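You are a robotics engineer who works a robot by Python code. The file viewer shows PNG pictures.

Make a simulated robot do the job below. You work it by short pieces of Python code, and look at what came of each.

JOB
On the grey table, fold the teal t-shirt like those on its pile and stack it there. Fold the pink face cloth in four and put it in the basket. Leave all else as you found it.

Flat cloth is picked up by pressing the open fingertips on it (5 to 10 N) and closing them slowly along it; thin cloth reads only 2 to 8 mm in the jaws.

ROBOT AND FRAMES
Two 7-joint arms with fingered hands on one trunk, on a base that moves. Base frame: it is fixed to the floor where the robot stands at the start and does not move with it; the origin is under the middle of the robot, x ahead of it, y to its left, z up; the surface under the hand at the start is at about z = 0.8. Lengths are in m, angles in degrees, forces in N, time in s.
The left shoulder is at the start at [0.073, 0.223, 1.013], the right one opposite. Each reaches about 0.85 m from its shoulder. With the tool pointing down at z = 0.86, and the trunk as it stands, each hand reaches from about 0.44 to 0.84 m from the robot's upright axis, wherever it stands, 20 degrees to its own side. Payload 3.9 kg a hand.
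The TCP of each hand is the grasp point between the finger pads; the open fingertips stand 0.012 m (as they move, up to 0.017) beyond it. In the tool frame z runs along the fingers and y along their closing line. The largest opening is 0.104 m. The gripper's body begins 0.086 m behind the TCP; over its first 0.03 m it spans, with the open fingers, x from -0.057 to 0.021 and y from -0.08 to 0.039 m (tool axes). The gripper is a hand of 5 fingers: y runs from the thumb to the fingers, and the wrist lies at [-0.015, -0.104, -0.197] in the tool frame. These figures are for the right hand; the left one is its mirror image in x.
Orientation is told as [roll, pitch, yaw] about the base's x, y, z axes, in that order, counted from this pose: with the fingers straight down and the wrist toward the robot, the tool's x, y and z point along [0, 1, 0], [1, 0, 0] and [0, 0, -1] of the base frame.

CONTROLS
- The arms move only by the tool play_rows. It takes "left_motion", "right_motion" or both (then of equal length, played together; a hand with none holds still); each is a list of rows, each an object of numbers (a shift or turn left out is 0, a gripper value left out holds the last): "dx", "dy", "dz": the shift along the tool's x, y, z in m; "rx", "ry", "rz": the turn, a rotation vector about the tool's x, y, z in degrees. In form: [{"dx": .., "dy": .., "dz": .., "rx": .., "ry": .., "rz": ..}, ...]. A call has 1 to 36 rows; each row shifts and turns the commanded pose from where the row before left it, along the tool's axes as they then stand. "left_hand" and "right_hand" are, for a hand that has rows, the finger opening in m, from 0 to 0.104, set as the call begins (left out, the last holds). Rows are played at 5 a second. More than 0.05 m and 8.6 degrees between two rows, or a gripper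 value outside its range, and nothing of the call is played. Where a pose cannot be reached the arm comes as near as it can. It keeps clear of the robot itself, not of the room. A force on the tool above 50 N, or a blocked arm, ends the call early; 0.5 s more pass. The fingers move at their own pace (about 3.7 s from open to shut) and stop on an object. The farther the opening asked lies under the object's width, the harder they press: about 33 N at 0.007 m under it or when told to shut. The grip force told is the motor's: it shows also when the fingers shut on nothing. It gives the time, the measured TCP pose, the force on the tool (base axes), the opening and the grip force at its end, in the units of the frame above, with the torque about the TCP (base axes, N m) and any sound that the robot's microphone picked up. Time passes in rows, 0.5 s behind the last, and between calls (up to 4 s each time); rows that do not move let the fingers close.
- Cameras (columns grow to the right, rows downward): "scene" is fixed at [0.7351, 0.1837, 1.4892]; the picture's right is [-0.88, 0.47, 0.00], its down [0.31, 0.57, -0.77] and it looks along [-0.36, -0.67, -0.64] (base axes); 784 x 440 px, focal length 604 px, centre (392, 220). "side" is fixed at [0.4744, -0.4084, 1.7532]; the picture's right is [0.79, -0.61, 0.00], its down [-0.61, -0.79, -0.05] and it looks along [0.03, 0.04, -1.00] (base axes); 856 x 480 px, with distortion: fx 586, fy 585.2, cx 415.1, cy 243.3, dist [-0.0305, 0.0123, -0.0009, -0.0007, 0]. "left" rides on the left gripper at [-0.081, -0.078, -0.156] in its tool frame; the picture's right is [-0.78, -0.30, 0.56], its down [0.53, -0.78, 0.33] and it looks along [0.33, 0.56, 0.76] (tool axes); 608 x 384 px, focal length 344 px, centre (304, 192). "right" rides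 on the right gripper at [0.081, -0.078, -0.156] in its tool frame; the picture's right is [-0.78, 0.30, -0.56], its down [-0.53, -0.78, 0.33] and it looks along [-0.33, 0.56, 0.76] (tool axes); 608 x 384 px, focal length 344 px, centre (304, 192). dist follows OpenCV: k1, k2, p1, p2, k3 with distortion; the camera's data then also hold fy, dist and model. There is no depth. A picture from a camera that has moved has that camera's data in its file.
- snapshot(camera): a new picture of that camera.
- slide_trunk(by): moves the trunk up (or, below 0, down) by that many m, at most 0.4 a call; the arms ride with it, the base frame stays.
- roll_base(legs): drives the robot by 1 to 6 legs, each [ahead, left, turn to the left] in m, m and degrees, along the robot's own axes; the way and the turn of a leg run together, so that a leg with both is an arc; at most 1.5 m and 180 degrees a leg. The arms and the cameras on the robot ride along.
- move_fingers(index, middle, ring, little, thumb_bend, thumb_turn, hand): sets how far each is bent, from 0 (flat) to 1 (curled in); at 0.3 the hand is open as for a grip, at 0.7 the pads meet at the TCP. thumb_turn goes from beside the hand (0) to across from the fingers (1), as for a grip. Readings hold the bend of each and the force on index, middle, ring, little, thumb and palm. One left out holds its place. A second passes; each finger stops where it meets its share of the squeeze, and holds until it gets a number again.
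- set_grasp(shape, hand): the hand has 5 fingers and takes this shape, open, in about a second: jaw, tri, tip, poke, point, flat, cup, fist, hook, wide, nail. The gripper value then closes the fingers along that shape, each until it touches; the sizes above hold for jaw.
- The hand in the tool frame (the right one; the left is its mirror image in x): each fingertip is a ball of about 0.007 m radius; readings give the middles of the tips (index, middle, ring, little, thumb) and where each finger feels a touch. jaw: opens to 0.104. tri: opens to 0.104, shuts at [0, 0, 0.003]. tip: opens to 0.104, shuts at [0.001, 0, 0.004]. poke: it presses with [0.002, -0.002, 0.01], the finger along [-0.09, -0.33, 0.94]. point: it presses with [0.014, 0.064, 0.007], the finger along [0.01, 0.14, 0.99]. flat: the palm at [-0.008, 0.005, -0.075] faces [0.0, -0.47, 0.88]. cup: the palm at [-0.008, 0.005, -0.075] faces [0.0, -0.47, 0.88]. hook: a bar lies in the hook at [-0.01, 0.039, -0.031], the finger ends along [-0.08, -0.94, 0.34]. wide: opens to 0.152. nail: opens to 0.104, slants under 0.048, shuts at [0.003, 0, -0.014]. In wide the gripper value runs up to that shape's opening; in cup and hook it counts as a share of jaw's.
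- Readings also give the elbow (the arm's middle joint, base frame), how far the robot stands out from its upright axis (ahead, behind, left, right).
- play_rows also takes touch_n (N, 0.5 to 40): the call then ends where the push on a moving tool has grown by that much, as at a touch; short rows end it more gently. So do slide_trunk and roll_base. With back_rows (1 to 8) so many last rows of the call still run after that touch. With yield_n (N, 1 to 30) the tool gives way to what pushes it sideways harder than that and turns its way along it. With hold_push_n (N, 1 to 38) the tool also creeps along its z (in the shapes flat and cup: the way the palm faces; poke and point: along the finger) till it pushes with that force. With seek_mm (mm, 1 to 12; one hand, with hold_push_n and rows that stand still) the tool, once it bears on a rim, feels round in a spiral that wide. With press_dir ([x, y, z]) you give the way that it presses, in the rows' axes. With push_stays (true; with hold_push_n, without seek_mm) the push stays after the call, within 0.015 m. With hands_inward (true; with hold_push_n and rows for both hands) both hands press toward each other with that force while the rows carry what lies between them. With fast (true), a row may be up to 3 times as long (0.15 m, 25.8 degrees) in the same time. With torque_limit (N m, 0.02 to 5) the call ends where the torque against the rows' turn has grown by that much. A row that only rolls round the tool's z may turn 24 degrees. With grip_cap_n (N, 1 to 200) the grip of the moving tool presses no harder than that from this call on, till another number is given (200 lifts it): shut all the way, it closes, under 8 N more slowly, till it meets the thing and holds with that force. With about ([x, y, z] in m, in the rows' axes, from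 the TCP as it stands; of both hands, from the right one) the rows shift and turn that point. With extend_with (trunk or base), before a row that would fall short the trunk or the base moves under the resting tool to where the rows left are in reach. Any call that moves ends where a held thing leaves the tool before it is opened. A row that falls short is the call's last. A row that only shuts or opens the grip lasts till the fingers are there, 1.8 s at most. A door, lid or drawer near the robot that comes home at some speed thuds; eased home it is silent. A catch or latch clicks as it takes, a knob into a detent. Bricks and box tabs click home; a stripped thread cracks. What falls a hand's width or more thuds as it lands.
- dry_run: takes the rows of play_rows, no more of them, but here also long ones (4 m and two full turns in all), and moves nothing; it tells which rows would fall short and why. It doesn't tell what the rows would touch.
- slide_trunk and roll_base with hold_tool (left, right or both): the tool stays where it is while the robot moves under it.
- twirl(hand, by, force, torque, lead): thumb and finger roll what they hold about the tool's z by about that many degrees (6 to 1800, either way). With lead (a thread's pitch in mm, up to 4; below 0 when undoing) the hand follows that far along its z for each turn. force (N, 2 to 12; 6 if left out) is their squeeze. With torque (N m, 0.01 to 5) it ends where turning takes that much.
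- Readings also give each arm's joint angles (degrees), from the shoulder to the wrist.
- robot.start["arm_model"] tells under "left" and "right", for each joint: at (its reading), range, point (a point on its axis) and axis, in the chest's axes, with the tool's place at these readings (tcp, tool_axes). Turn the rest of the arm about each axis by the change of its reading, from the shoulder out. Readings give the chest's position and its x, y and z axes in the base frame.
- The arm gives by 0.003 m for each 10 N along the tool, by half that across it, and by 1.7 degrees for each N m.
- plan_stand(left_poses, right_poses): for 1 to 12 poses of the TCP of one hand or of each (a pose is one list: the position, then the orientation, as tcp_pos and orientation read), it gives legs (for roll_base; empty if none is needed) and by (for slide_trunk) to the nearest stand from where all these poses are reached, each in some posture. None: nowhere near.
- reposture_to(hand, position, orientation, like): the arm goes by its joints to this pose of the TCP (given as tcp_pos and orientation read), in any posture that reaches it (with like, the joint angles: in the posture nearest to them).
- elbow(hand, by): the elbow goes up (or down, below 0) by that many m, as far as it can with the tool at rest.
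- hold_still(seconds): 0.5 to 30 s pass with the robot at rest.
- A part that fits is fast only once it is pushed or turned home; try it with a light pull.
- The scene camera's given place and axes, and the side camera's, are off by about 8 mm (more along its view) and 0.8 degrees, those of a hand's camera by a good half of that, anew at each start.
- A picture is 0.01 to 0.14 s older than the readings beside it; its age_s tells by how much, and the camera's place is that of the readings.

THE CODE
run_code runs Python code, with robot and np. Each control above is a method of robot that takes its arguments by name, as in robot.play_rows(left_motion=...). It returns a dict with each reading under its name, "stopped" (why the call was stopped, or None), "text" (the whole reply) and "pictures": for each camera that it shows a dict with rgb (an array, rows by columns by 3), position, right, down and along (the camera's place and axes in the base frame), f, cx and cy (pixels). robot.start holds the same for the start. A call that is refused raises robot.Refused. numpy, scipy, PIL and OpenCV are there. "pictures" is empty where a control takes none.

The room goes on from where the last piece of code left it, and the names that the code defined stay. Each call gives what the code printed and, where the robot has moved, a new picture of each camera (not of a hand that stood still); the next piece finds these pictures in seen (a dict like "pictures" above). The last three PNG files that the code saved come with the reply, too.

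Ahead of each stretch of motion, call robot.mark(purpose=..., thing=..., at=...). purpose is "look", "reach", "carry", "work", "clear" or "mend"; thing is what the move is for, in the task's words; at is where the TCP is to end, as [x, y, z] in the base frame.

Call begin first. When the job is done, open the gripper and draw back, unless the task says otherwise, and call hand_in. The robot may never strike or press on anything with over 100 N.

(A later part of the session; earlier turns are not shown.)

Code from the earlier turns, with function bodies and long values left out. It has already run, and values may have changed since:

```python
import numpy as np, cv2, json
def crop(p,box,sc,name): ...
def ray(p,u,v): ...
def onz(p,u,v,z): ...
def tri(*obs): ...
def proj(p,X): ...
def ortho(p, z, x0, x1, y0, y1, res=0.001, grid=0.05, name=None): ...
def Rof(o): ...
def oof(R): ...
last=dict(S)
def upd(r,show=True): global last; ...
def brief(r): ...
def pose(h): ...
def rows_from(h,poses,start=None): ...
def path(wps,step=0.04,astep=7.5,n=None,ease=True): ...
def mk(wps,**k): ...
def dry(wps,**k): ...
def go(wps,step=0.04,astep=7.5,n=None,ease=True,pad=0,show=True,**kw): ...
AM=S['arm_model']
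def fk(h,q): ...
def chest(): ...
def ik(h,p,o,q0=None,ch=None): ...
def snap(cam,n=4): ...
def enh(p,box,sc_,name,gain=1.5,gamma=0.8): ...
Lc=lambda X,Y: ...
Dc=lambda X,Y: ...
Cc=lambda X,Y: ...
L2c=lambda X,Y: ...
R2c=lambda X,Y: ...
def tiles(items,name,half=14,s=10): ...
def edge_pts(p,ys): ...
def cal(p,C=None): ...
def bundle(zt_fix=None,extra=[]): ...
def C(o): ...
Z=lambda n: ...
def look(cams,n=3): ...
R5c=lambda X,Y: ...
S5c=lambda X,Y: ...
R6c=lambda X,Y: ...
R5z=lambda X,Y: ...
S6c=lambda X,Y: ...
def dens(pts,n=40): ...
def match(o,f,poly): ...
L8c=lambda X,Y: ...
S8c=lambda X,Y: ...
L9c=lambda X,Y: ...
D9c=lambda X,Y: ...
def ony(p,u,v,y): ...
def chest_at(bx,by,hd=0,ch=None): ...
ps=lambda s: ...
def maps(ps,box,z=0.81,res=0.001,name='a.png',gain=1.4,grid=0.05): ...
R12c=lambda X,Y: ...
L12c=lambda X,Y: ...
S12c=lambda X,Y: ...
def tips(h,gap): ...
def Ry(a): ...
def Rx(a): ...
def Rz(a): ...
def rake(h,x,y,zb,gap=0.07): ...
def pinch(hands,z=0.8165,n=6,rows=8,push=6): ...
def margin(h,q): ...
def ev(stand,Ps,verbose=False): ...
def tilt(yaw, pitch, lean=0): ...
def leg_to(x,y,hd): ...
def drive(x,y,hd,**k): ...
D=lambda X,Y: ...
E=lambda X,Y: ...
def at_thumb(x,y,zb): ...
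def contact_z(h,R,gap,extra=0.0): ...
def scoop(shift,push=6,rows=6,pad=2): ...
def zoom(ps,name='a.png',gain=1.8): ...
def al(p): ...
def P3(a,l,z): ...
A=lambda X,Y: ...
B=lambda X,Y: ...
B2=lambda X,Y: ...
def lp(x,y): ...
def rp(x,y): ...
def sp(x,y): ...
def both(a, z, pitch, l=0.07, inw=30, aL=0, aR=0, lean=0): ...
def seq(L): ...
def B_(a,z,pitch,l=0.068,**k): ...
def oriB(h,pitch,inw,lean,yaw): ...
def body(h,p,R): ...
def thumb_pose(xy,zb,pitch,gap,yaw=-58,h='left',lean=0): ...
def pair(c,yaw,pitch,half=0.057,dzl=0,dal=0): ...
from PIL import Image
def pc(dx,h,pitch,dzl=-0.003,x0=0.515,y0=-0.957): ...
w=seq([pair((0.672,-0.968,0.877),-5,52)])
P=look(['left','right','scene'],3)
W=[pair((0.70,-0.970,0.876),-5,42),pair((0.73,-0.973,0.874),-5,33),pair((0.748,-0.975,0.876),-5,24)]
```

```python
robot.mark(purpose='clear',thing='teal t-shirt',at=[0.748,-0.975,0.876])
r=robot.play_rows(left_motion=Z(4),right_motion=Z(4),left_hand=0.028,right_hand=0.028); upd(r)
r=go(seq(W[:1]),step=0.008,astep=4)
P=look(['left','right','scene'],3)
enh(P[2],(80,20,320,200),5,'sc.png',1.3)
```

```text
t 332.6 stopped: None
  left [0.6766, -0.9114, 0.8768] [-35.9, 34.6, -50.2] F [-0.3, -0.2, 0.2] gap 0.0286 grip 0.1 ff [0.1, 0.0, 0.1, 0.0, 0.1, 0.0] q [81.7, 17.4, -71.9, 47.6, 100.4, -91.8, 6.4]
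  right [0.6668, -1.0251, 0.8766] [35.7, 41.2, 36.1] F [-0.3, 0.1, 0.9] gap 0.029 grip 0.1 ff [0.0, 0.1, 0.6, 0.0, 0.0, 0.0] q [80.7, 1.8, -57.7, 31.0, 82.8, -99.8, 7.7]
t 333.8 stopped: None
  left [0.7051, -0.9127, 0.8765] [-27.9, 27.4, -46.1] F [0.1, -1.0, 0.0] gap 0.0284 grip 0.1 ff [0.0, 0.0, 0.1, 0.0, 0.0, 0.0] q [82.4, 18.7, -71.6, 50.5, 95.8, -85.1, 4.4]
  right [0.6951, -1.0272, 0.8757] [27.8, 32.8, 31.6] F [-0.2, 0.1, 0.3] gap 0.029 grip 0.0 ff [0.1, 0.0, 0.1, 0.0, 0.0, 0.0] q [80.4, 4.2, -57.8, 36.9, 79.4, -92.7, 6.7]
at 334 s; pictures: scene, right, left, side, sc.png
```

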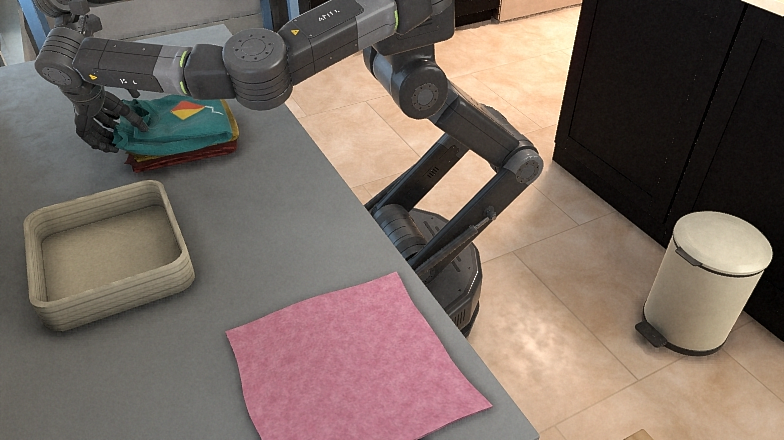

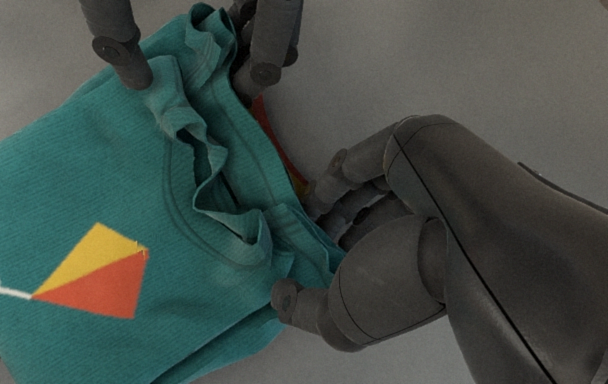

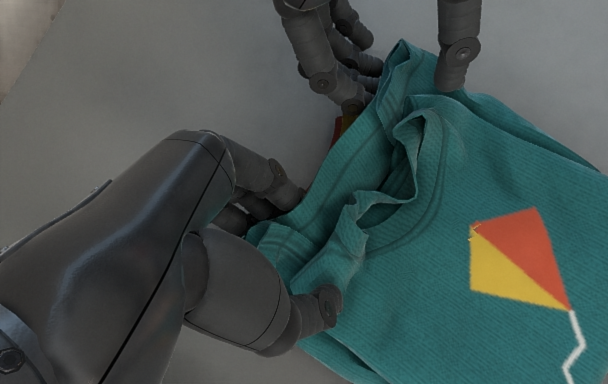

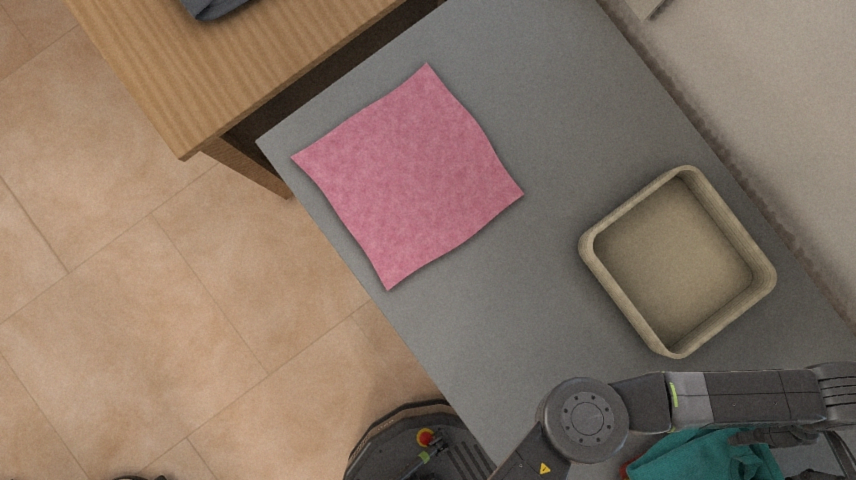

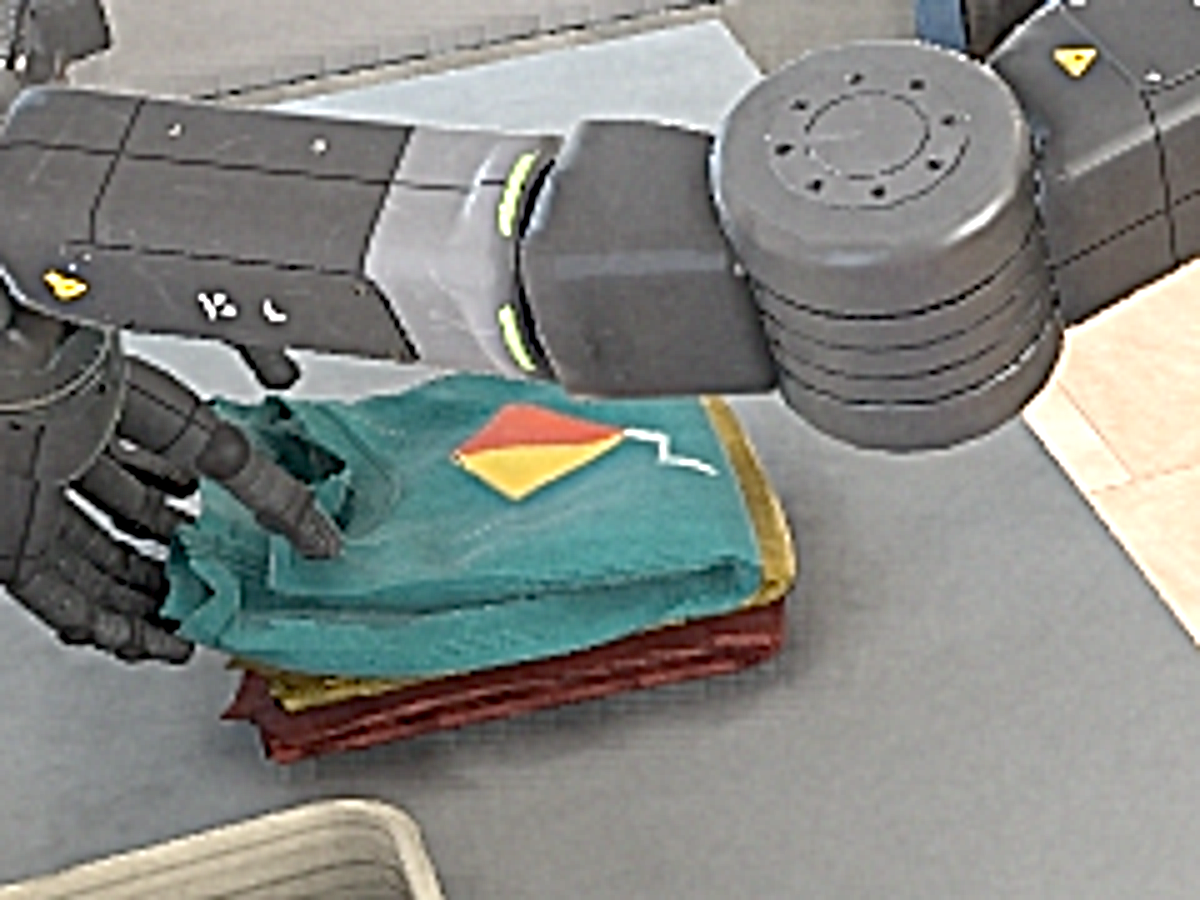

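```python
W=[pair((0.73,-0.973,0.871),-5,33),pair((0.752,-0.975,0.871),-5,24),pair((0.765,-0.976,0.90),-5,17)]
t=robot.dry_run(**mk(seq(W),step=0.01))['text']; print(t[:300])
if t.startswith('every'):
    r=go(seq(W),step=0.01,astep=4)
    P=look(['left','right','scene'],3)
    enh(P[2],(80,20,320,200),5,'sc.png',1.3)
    maps(P[:3],(0.47,0.79,-1.12,-0.80),z=0.86,res=0.0007,name='a.png',gain=1.6)
```

```text
every row is in reach
left fingertips at the last pose, as now bent (base frame): [[0.781, -0.938, 0.895], [0.792, -0.925, 0.891], [0.802, -0.913, 0.892], [0.817, -0.903, 0.9], [0.753, -0.906, 0.9]]
right fingertips at the last pose, as now bent (base frame): [[0.775, -1.018, 0.893], [0.781, -1.033,
t 336.6 stopped: None
  left [0.7698, -0.9197, 0.9001] [-11.6, 7.3, -41.4] F [0.3, -0.9, 0.3] gap 0.0284 grip 0.0 ff [0.0, 0.0, 0.1, 0.0, 0.0, 0.1] q [84.2, 23.8, -72.9, 61.8, 85.0, -66.5, 3.7]
  right [0.7596, -1.0327, 0.9004] [12.8, 12.5, 25.8] F [-0.3, -0.4, -0.2] gap 0.029 grip 0.0 ff [0.0, 0.1, 0.0, 0.0, 0.0, 0.0] q [81.4, 10.1, -61.0, 51.0, 71.9, -75.8, 7.8]
at 337 s; pictures: scene, right, left, side, sc.png, a.png
```

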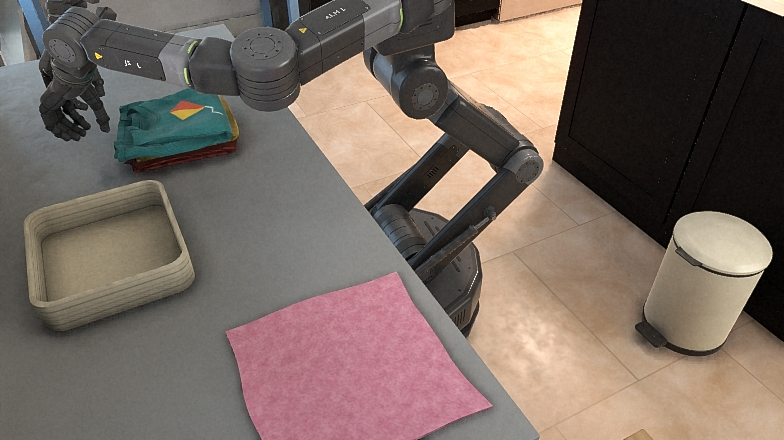

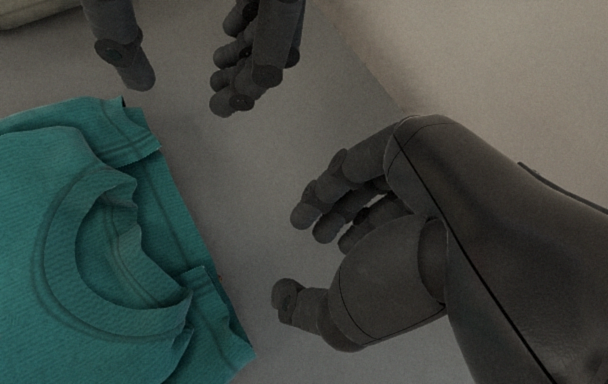

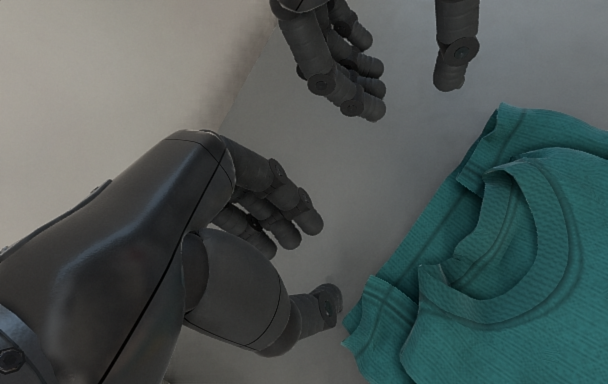

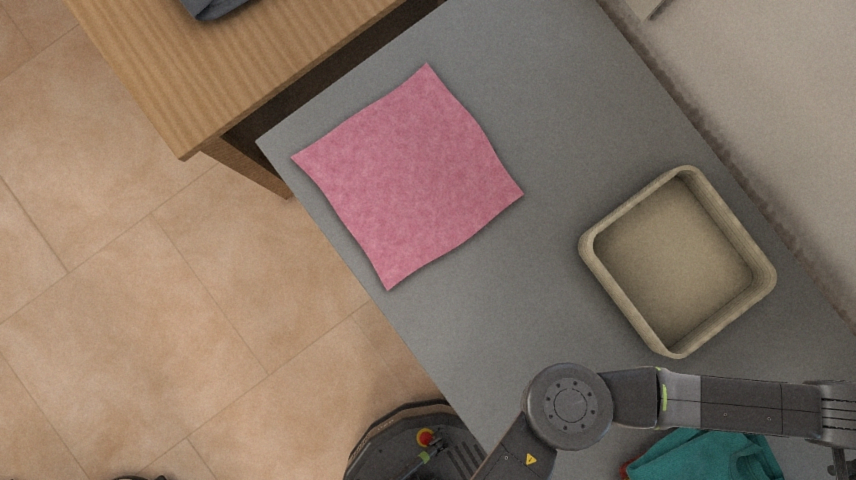

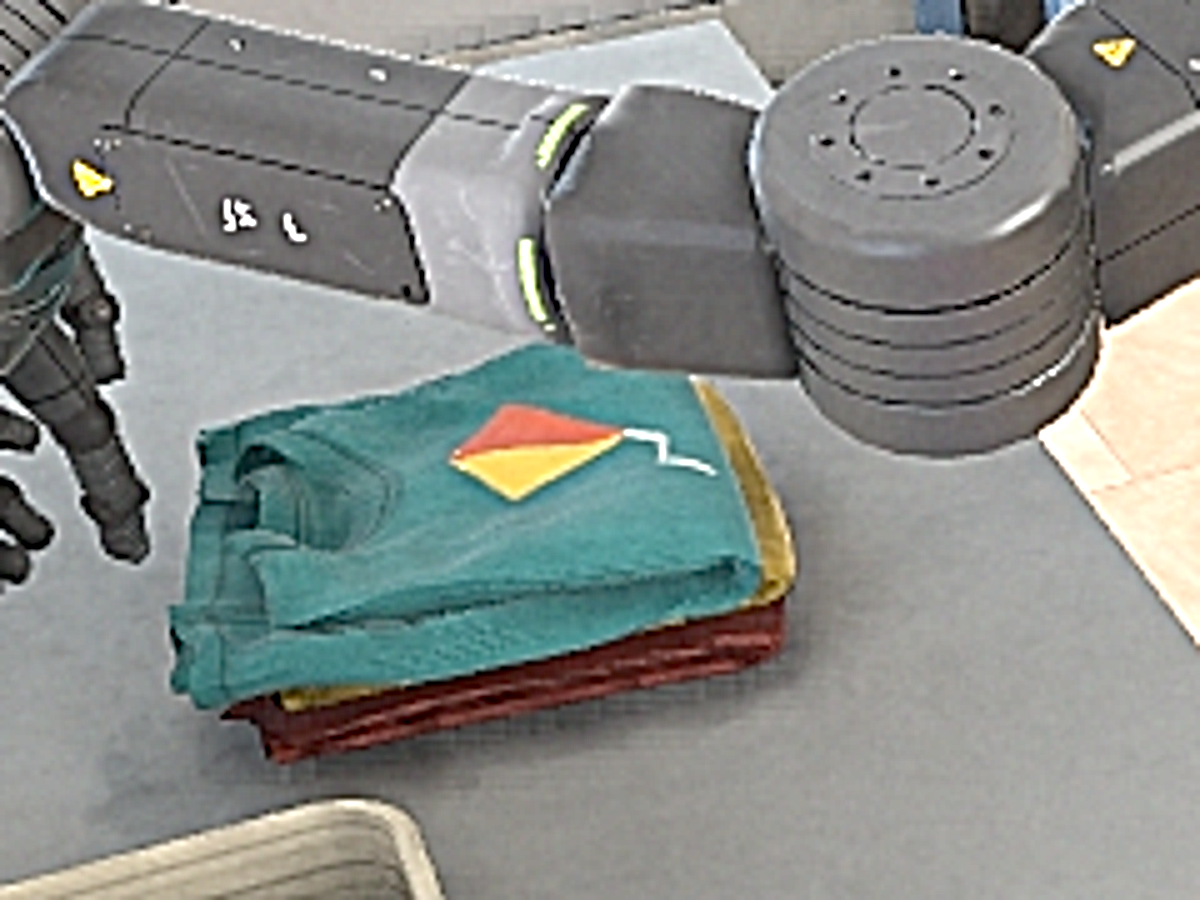

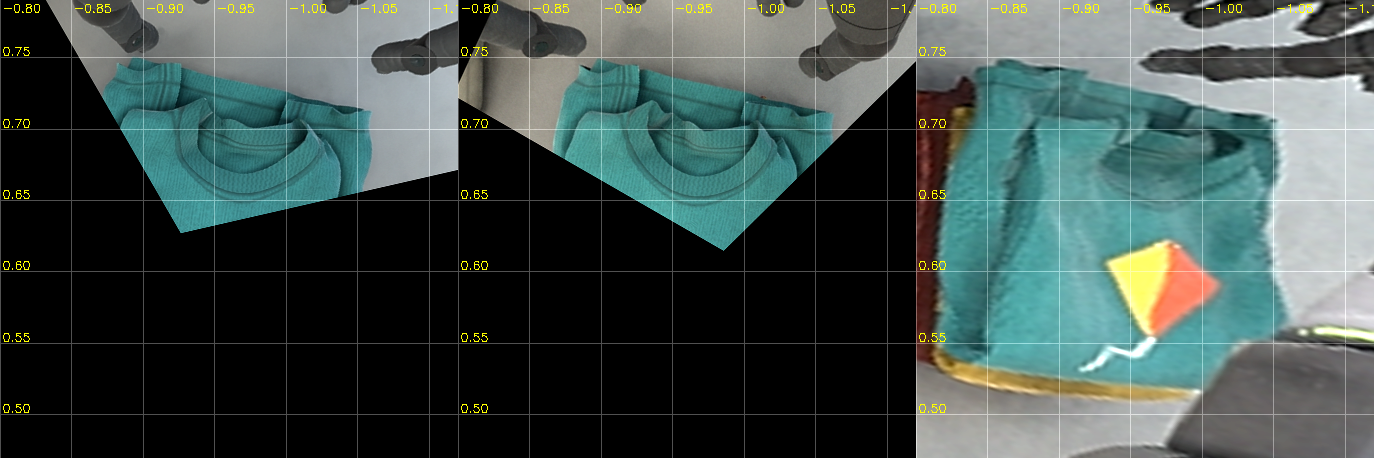

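```python
print(last['robot x, y, heading'],last['stands out'],last['chest position'],last['trunk travel left (down, up)'])
P=look(['scene','side'],4)
maps([P[1]],(0.33,0.98,-0.85,-0.05),z=0.804,res=0.0007,name='a.png',gain=1.4)
maps(P,(0.62,0.98,-0.83,-0.47),z=0.865,res=0.0006,name='b.png',gain=1.4)
```

```text
[0.1334, -0.9374, -6.4] [0.71, 0.4, 0.41, 0.34] [0.1315, -0.9369, 1.1271] [-0.242, 0.149]
at 337 s; pictures: a.png, b.png
```

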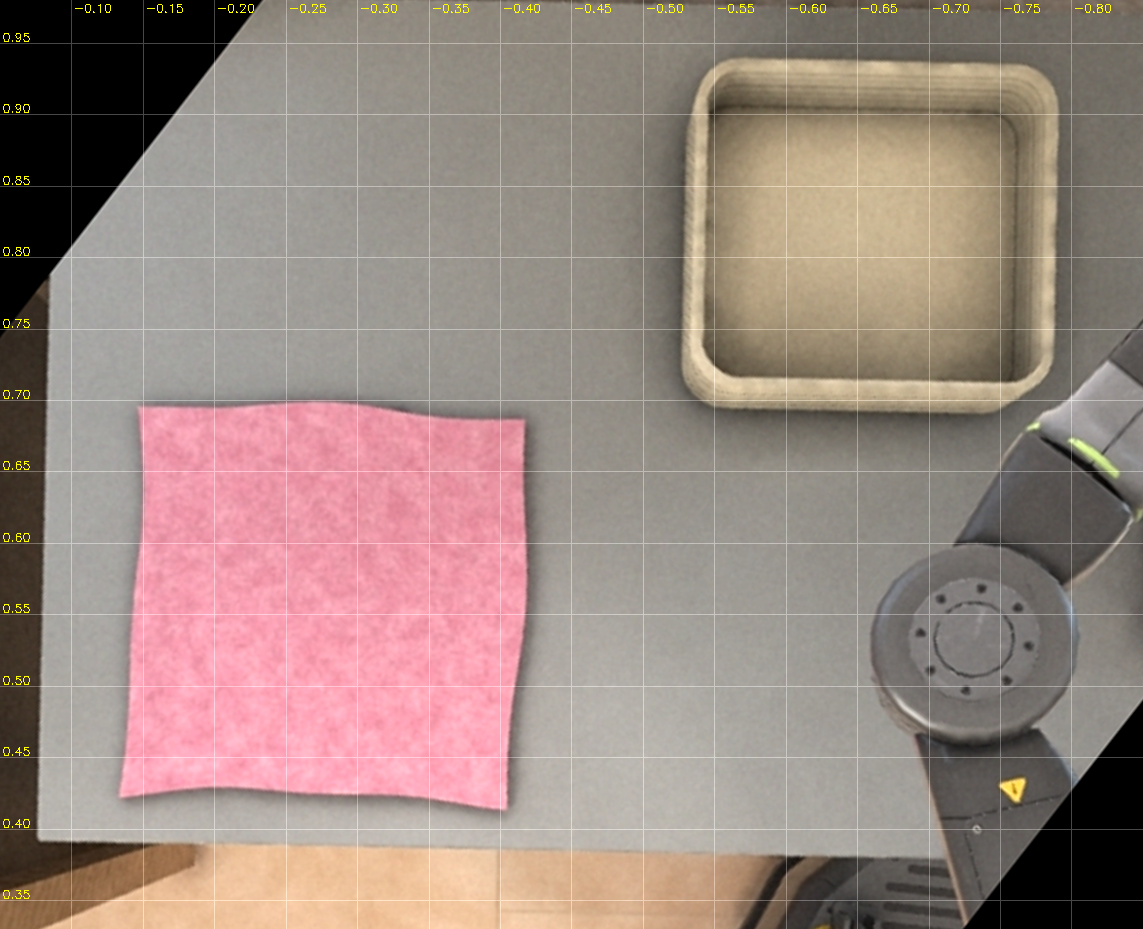

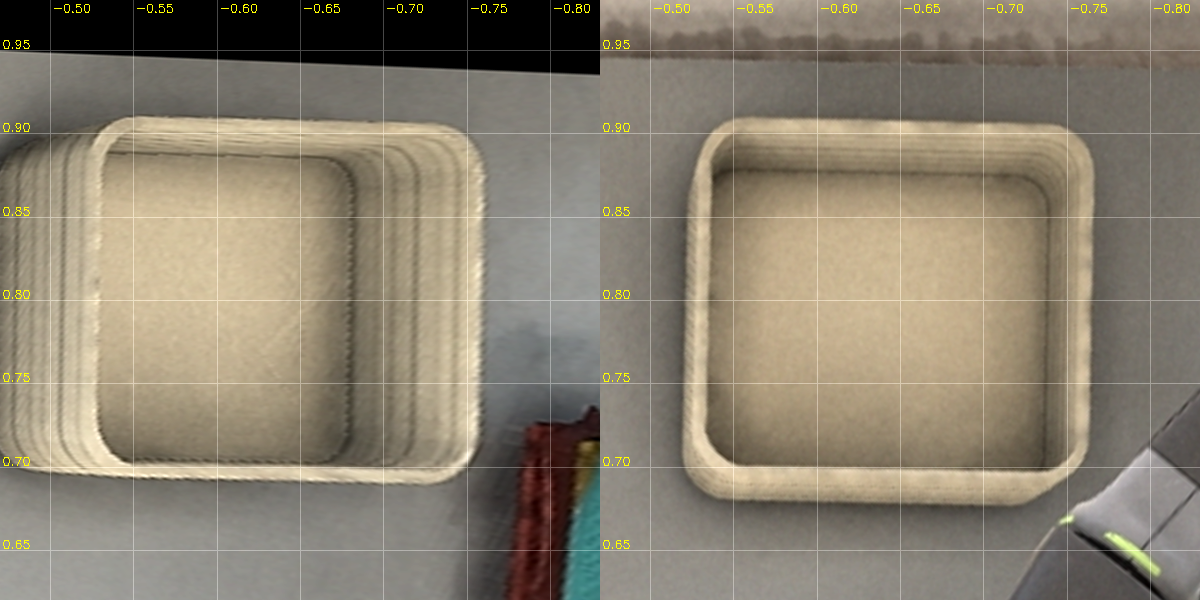

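```python
print(AM['right']['range'])
YW=-2.3
def F1(dx,z,pitch,inw=10,lean=0,dl=0):
    u=np.array([np.cos(np.radians(YW)),np.sin(np.radians(YW)),0]); n=np.array([-u[1],u[0],0])
    return {'left':(np.array([0.683,-0.169,z])+dx*u-dl*n,oriB('left',pitch,inw,lean,YW)),'right':(np.array([0.674,-0.395,z])+dx*u+dl*n,oriB('right',pitch,inw,lean,YW))}
for inw in (0,10,20):
  for bx in (-0.06,-0.03,0.0,0.03):
    Ps=seq([F1(0,0.813,0,inw),F1(-0.12,0.91,-15,inw),F1(-0.228,0.825,-38,inw),F1(-0.27,0.85,-35,inw)])
    print(inw,bx,round(ev((bx,-0.26,YW),Ps),1))
```

```text
[[-66.0, 170.0], [-23.0, 147.0], [-147.0, 147.0], [2.0, 144.0], [-164.0, 164.0], [-115.0, 115.0], [-172.0, 172.0]]
0 -0.06 14.0
0 -0.03 9.5
0 0.0 5.4
0 0.03 -0.4
10 -0.06 13.3
10 -0.03 8.7
10 0.0 4.4
10 0.03 -11.3
20 -0.06 11.0
20 -0.03 8.3
20 0.0 3.8
20 0.03 -19.3
at 337 s; pictures: none, as the robot has not moved
```

```python
for inw,bx in ((5,-0.04),):
    Ps=seq([F1(0,0.813,0,inw),F1(-0.12,0.91,-15,inw),F1(-0.228,0.825,-38,inw),F1(-0.27,0.85,-35,inw)])
    print(inw,bx,round(ev((bx,-0.26,YW),Ps,True),1))
print(last['left_joint angles'],last['right_joint angles'],last['left_elbow'],last['right_elbow'])
Image.fromarray(P[1]['rgb']).save('a.png')
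maps([P[1]],(-0.3,0.6,-0.7,0.4),z=0.8,res=0.0012,name='b.png',gain=1.4,grid=0.1)
print(robot.start['pictures'].keys())
Image.fromarray(robot.start['pictures']['scene']['rgb']).save('c.png')
```

```text
left [ 0.683 -0.169  0.813] [ 74.  12. -65.  46.  44. -57.  29.] 0.0 [0.3143 0.0024 1.0192]
left [ 0.5631 -0.1642  0.91  ] [ 65.  33. -60. 103.  26. -77.  54.] 0.0 [0.2647 0.117  0.9929]
left [ 0.4552 -0.1598  0.825 ] [ 40.  42. -72. 123. -28. -72.  79.] 0.0 [0.1651 0.1621 0.9166]
left [ 0.4132 -0.1582  0.85  ] [ 39.  44. -72. 133. -23. -80.  74.] 0.0 [0.1608 0.1699 0.921 ]
right [ 0.674 -0.395  0.813] [ 75.  11. -65.  45.  44. -57.  30.] 0.0 [ 0.2941 -0.5391  1.0206]
right [ 0.5541 -0.3902  0.91  ] [ 65.  31. -60. 103.  25. -77.  54.] 0.0 [ 0.2377 -0.6484  0.9914]
right [ 0.4462 -0.3858  0.825 ] [ 40.  40. -72. 123. -28. -73.  79.] 0.0 [ 0.1364 -0.6854  0.9142]
right [ 0.4042 -0.3842  0.85  ] [ 40.  42. -72. 133. -24. -81.  74.] 0.0 [ 0.132  -0.692   0.9176]
5 -0.04 10.5
[84.2, 23.8, -72.9, 61.8, 85.0, -66.5, 3.7] [81.4, 10.1, -61.0, 51.0, 71.9, -75.8, 7.8] [0.507, -0.639, 1.075] [0.456, -1.238, 1.059]
dict_keys(['scene', 'right', 'left', 'side'])
at 337 s; pictures: a.png, b.png, c.png
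```

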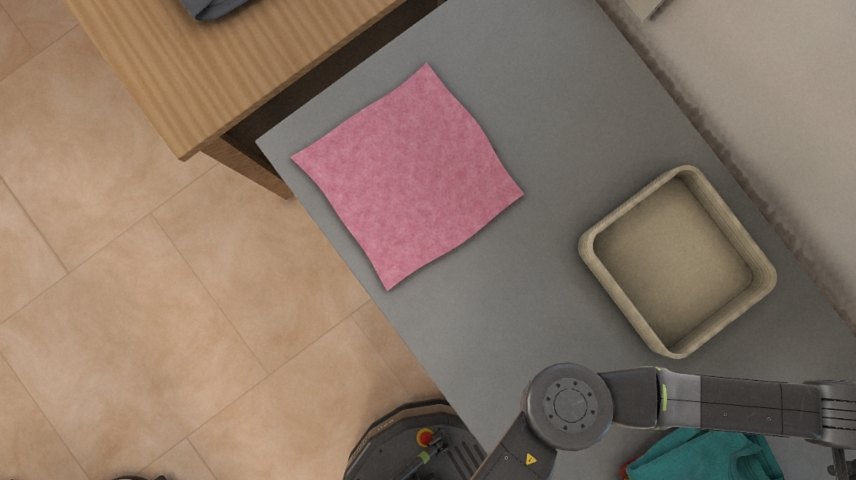

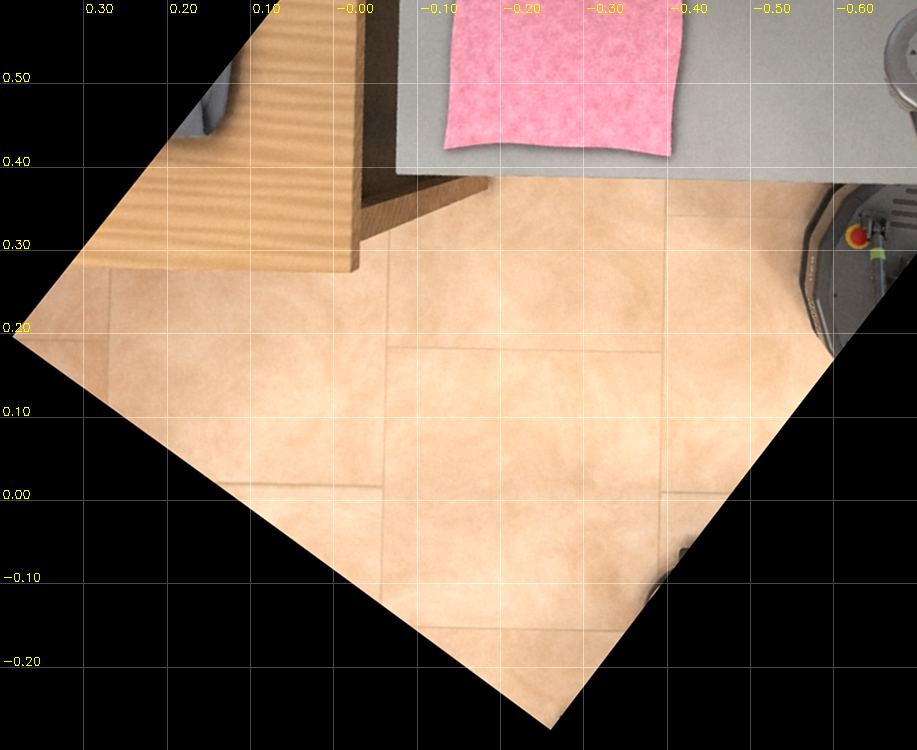

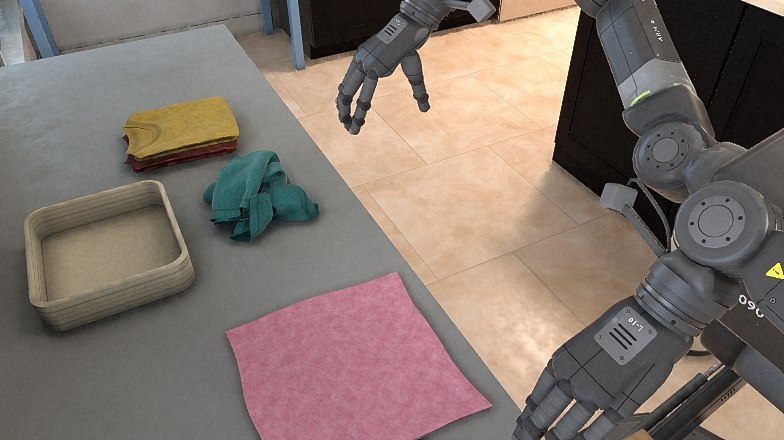

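```python
ST1=(-0.04,-0.27,YW)
def rel(W,stand):
    # express poses meant for 'stand' at the present stand
    bx,by,h=last['robot x, y, heading']; A=Rz(h-stand[2])
    return {k:(A@(p-[stand[0],stand[1],0])+[bx,by,0],A@R) for k,(p,R) in W.items()}
W=rel(F1(-0.05,0.95,0,5),ST1); print(W['left'][0],W['right'][0])
w=seq([W]); t=robot.dry_run(**mk(w))['text']; print(t[:100])
if t.startswith('every'):
    robot.mark(purpose='clear',thing='teal t-shirt',at=W['right'][0].round(3).tolist())
    r=go(w,step=0.02,astep=6,left_hand=0.031,right_hand=0.031)
    robot.mark(purpose='reach',thing='pink face cloth',at=[0.624,-0.393,0.95])
    drive(*ST1); brief(last)
    P=look(['left','right','scene','side'],3)
    enh(P[2],(80,50,290,200),5.5,'sc.png',1.3)
    maps([P[0],P[1],P[3]],(0.38,0.76,-0.47,-0.09),z=0.804,res=0.0008,name='a.png',gain=1.4)
```

```text
[ 0.8121 -0.8828  0.95  ] [ 0.7869 -1.1076  0.95  ]
every row is in reach
left fingertips at the last pose, as now bent (base frame): [[0.832, -0.893, 0
t 338.3 stopped: None
  left [0.8124, -0.8835, 0.9504] [-0.4, -0.1, -11.2] F [0.1, -0.1, 0.0] gap 0.0302 grip 0.0 ff [0.0, 0.1, 0.1, 0.0, 0.0, 0.0] q [92.1, 26.6, -80.7, 72.1, 60.8, -68.6, 43.5]
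  right [0.7861, -1.1077, 0.9496] [0.3, -0.2, -1.4] F [-0.3, 0.0, 0.2] gap 0.0309 grip 0.0 ff [0.0, 0.0, 0.1, 0.0, 0.1, 0.0] q [83.8, 20.5, -65.8, 71.0, 49.2, -76.6, 40.8]
base [-0.0353, -0.2753, -2.7] None
t 342.1 stopped: None
  left [0.6355, -0.1822, 0.9498] [-0.1, 0.0, -7.9] F [0.1, -0.6, 0.1] gap 0.0302 grip 0.0 ff [0.0, 0.2, 0.0, 0.0, 0.0, 0.0] q [92.1, 26.5, -80.8, 71.9, 60.9, -68.7, 43.2]
  right [0.6235, -0.4084, 0.9488] [0.4, -0.1, 2.1] F [-0.3, 0.3, -0.2] gap 0.0309 grip 0.0 ff [0.0, 0.1, 0.1, 0.0, 0.0, 0.0] q [83.9, 20.4, -65.8, 70.7, 49.3, -76.5, 40.6]
at 342 s; pictures: scene, right, left, side, sc.png, a.png
```

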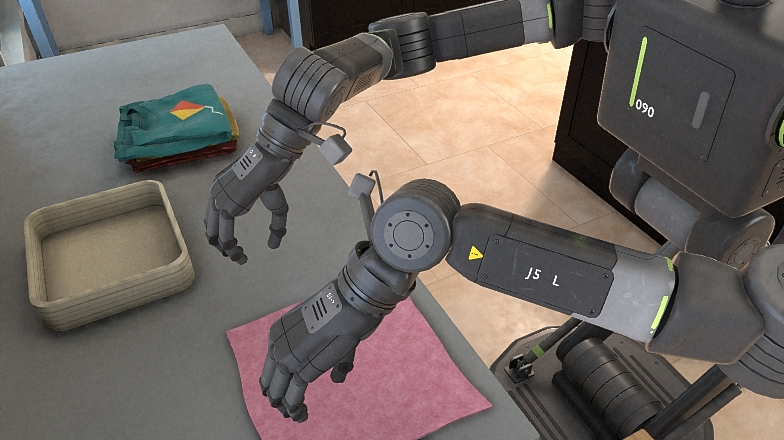

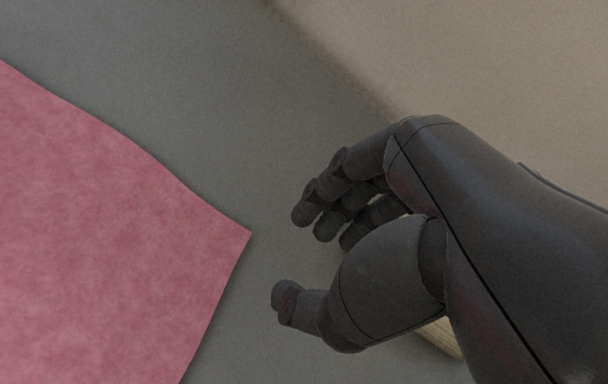

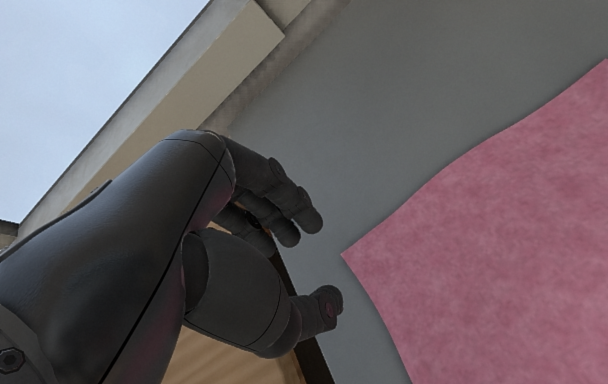

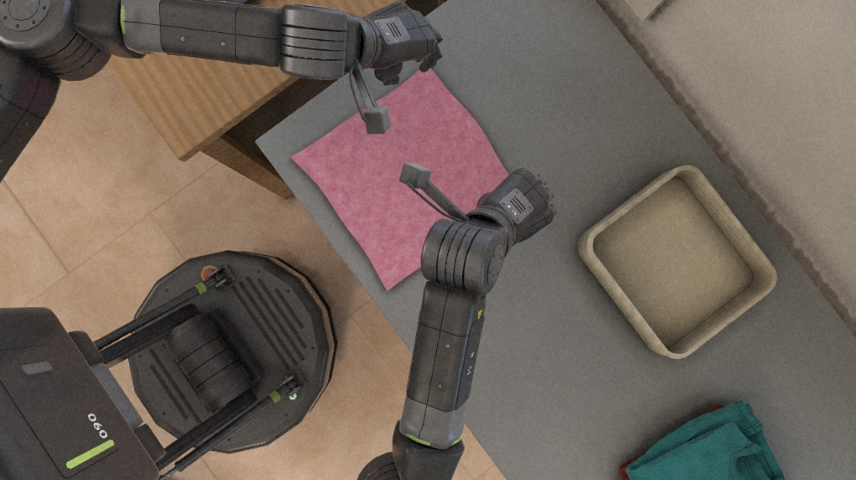

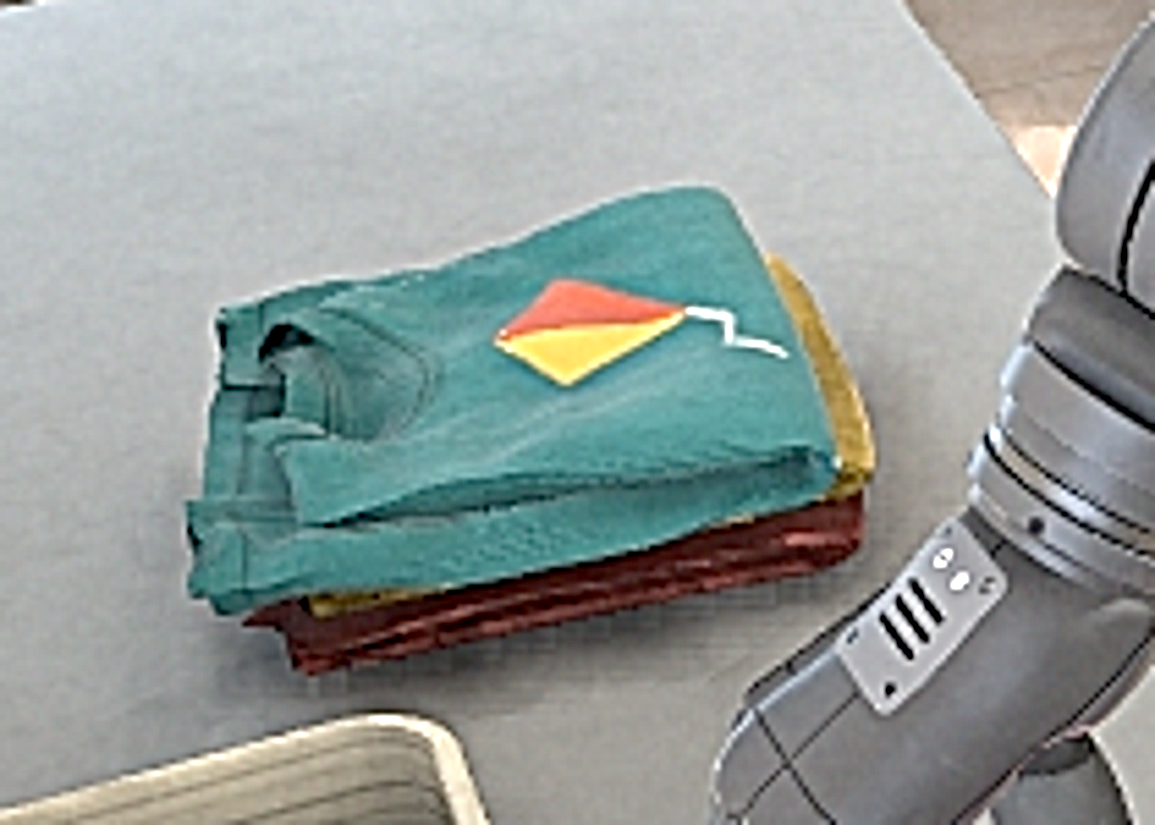

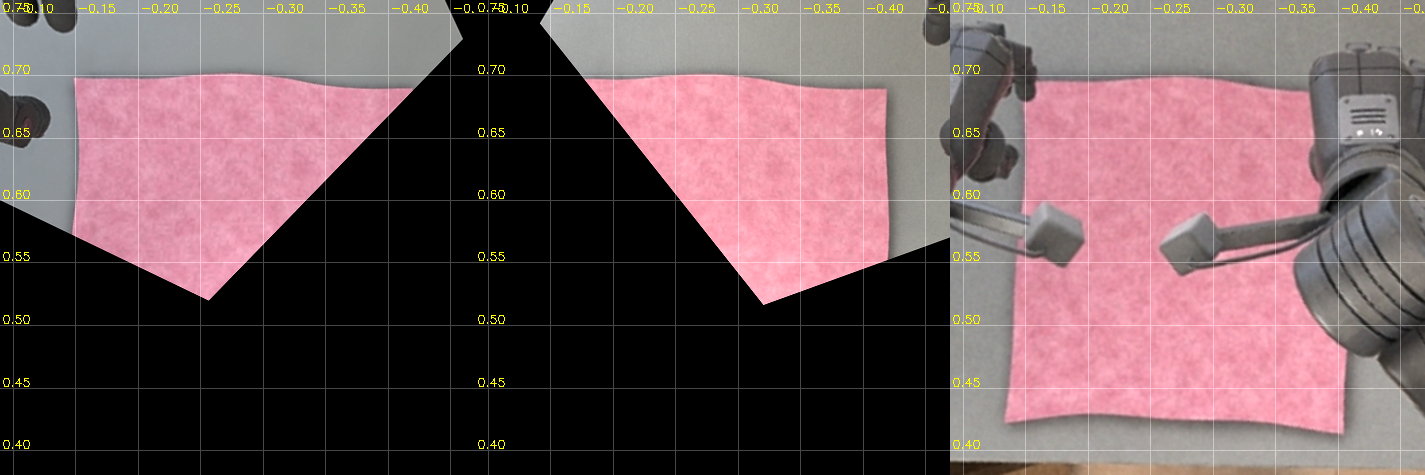

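```python
def F1(dx,z,pitch,inw=5,lean=0,dl=0,dy=0,aL=0,aR=0):
    u=np.array([np.cos(np.radians(YW)),np.sin(np.radians(YW)),0]); n=np.array([-u[1],u[0],0])
    return {'left':(np.array([0.686,-0.171,z])+(dx+aL)*u+(dy-dl)*n,oriB('left',pitch,inw,lean,YW)),'right':(np.array([0.678,-0.397,z])+(dx+aR)*u+(dy+dl)*n,oriB('right',pitch,inw,lean,YW))}
w=seq([F1(-0.008,0.87,0),F1(0,0.819,0)])
t=robot.dry_run(**mk(w))['text']; print(t[:600])
if t.startswith('every'):
    robot.mark(purpose='reach',thing='pink face cloth',at=[0.678,-0.397,0.815])
    r=go(w,step=0.02)
    print(last['left_fingertips'],last['right_fingertips'])
    P=look(['left','right'],3); zoom(P)
```

```text
every row is in reach
left fingertips at the last pose, as now bent (base frame): [[0.707, -0.179, 0.815], [0.71, -0.162, 0.815], [0.712, -0.146, 0.819], [0.716, -0.132, 0.831], [0.663, -0.167, 0.816]]
right fingertips at the last pose, as now bent (base frame): [[0.701, -0.388, 0.816], [0.701, -0.406, 0.816], [0.703, -0.422, 0.82], [0.705, -0.437, 0.833], [0.655, -0.397, 0.817]]
t 344.7 stopped: None
  left [0.6856, -0.1703, 0.8193] [-0.3, 0.2, -7.4] F [0.1, -0.3, 0.0] gap 0.0304 grip 0.0 ff [0.0, 0.0, 0.0, 0.1, 0.0, 0.1] q [81.5, 17.4, -82.8, 48.3, 59.0, -51.7, 34.0]
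  right [0.6779, -0.3958, 0.8195] [0.1, -0.3, 2.8] F [-0.4, 0.0, 0.7] gap 0.0309 grip 0.0 ff [0.0, 0.1, 0.1, 0.0, 0.0, 0.0] q [76.4, 7.9, -67.1, 42.5, 44.9, -56.3, 31.0]
[[-0.0061, 0.0217, 0.0042], [0.0109, 0.0232, 0.004], [0.0276, 0.0233, -0.0004], [0.0419, 0.0258, -0.012], [0.0004, -0.0232, 0.0029]] [[0.0065, 0.0232, 0.0034], [-0.0109, 0.0221, 0.0034], [-0.0277, 0.0232, -0.0004], [-0.0437, 0.0259, -0.0136], [0.0001, -0.023, 0.0033]]
at 345 s; pictures: scene, right, left, side, a.png
```

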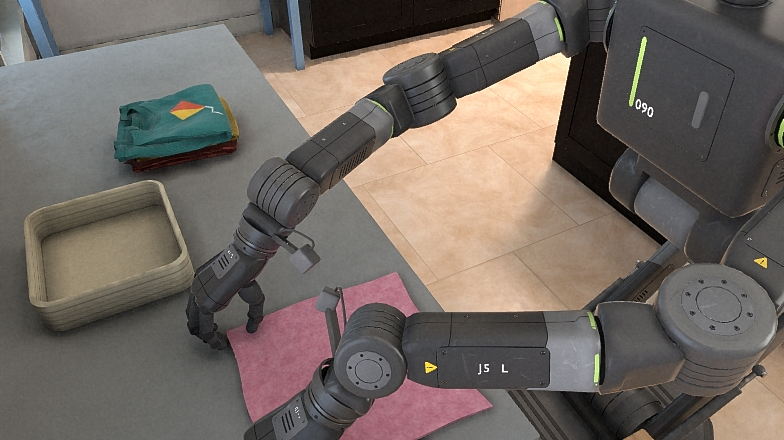

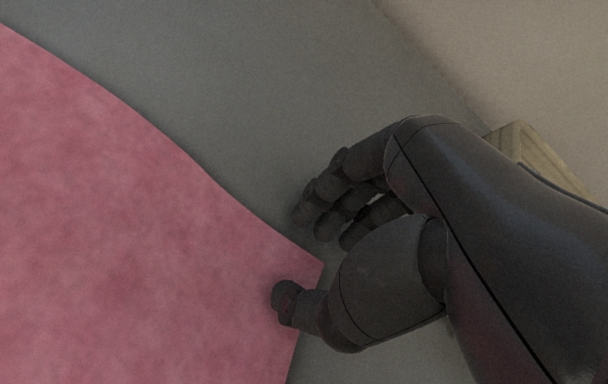

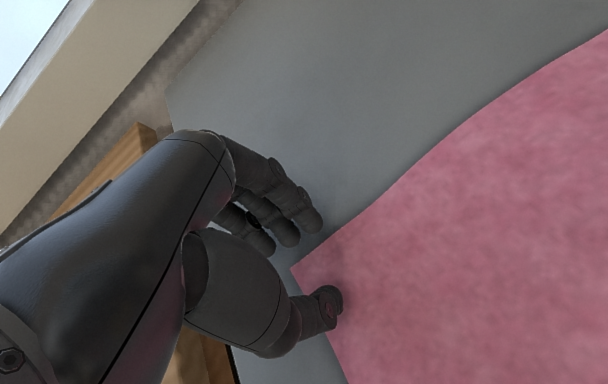

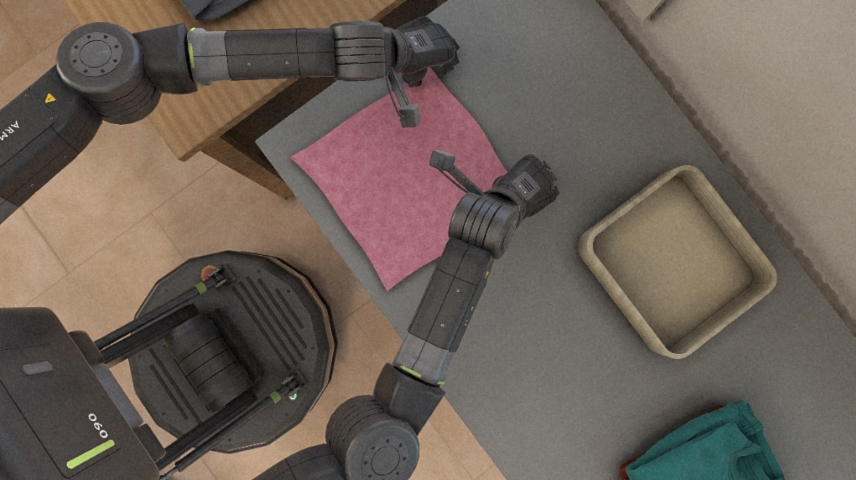

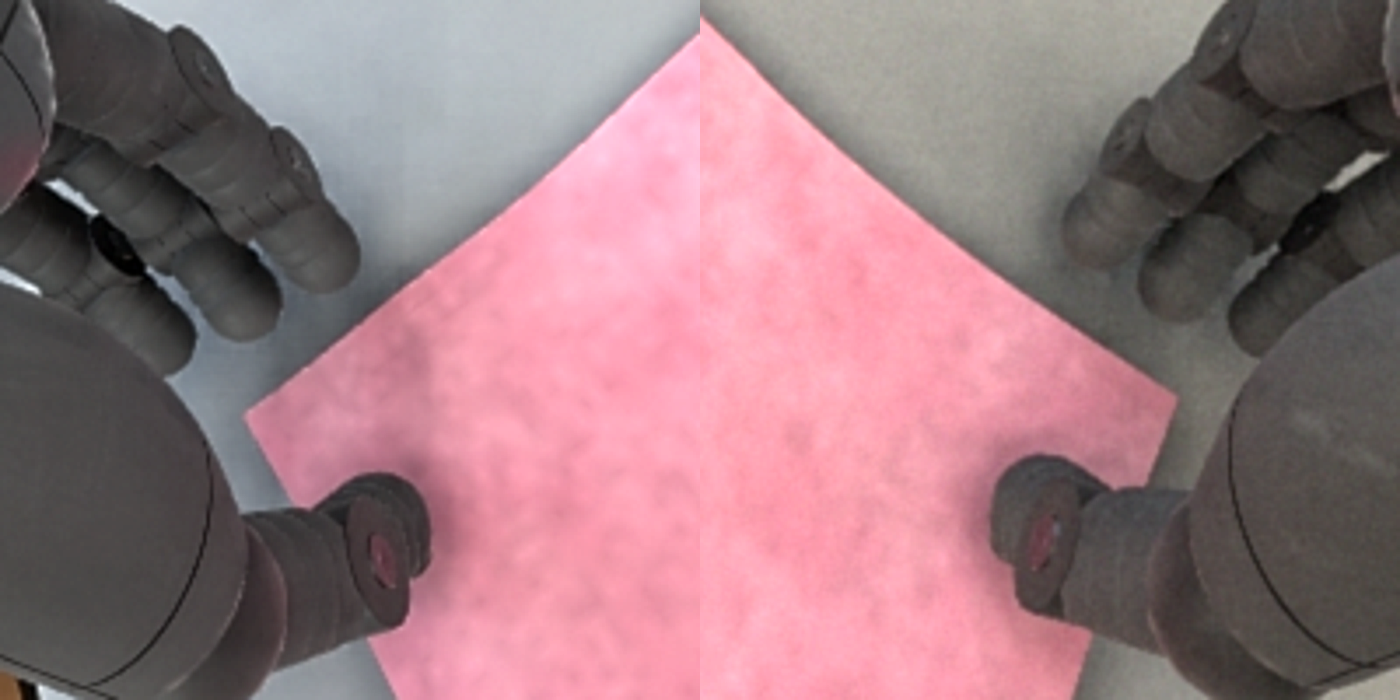

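```python
r=upd(robot.play_rows(left_motion=Z(3),right_motion=Z(3),hold_push_n=6))
r=upd(robot.play_rows(left_motion=Z(6),right_motion=Z(6),left_hand=0.0,right_hand=0.0,hold_push_n=6))
P=look(['left','right'],3); zoom(P)
```

```text
t 345.8 stopped: None
  left [0.6858, -0.1703, 0.8136] [-0.3, 0.2, -7.3] F [0.0, -0.2, 4.0] gap 0.0307 grip 0.0 ff [0.0, 0.1, 0.1, 0.0, 0.1, 0.0] q [81.0, 16.9, -82.6, 47.2, 58.9, -51.0, 33.5]
  right [0.6786, -0.396, 0.8141] [0.1, -0.3, 2.8] F [-0.2, -0.1, 2.2] gap 0.0312 grip 0.1 ff [0.1, 0.1, 0.0, 0.1, 0.1, 0.1] q [76.1, 7.3, -67.1, 41.0, 44.9, -55.4, 30.4]
t 348.6 stopped: None
  left [0.6856, -0.1697, 0.8145] [-0.3, 0.1, -7.3] F [-0.3, 0.3, 5.8] gap 0.0 grip 34.0 ff [0.0, 0.0, 0.0, 0.0, 0.0, 0.0] q [80.9, 16.9, -82.5, 47.0, 58.9, -50.9, 33.4]
  right [0.6785, -0.3952, 0.8149] [0.1, -0.4, 2.8] F [-1.0, -0.1, 5.7] gap 0.0 grip 33.0 ff [0.1, 0.0, 0.0, 0.0, 0.0, 0.1] q [76.2, 7.1, -67.0, 40.7, 44.9, -55.2, 30.3]
at 349 s; pictures: scene, right, left, side, a.png
```

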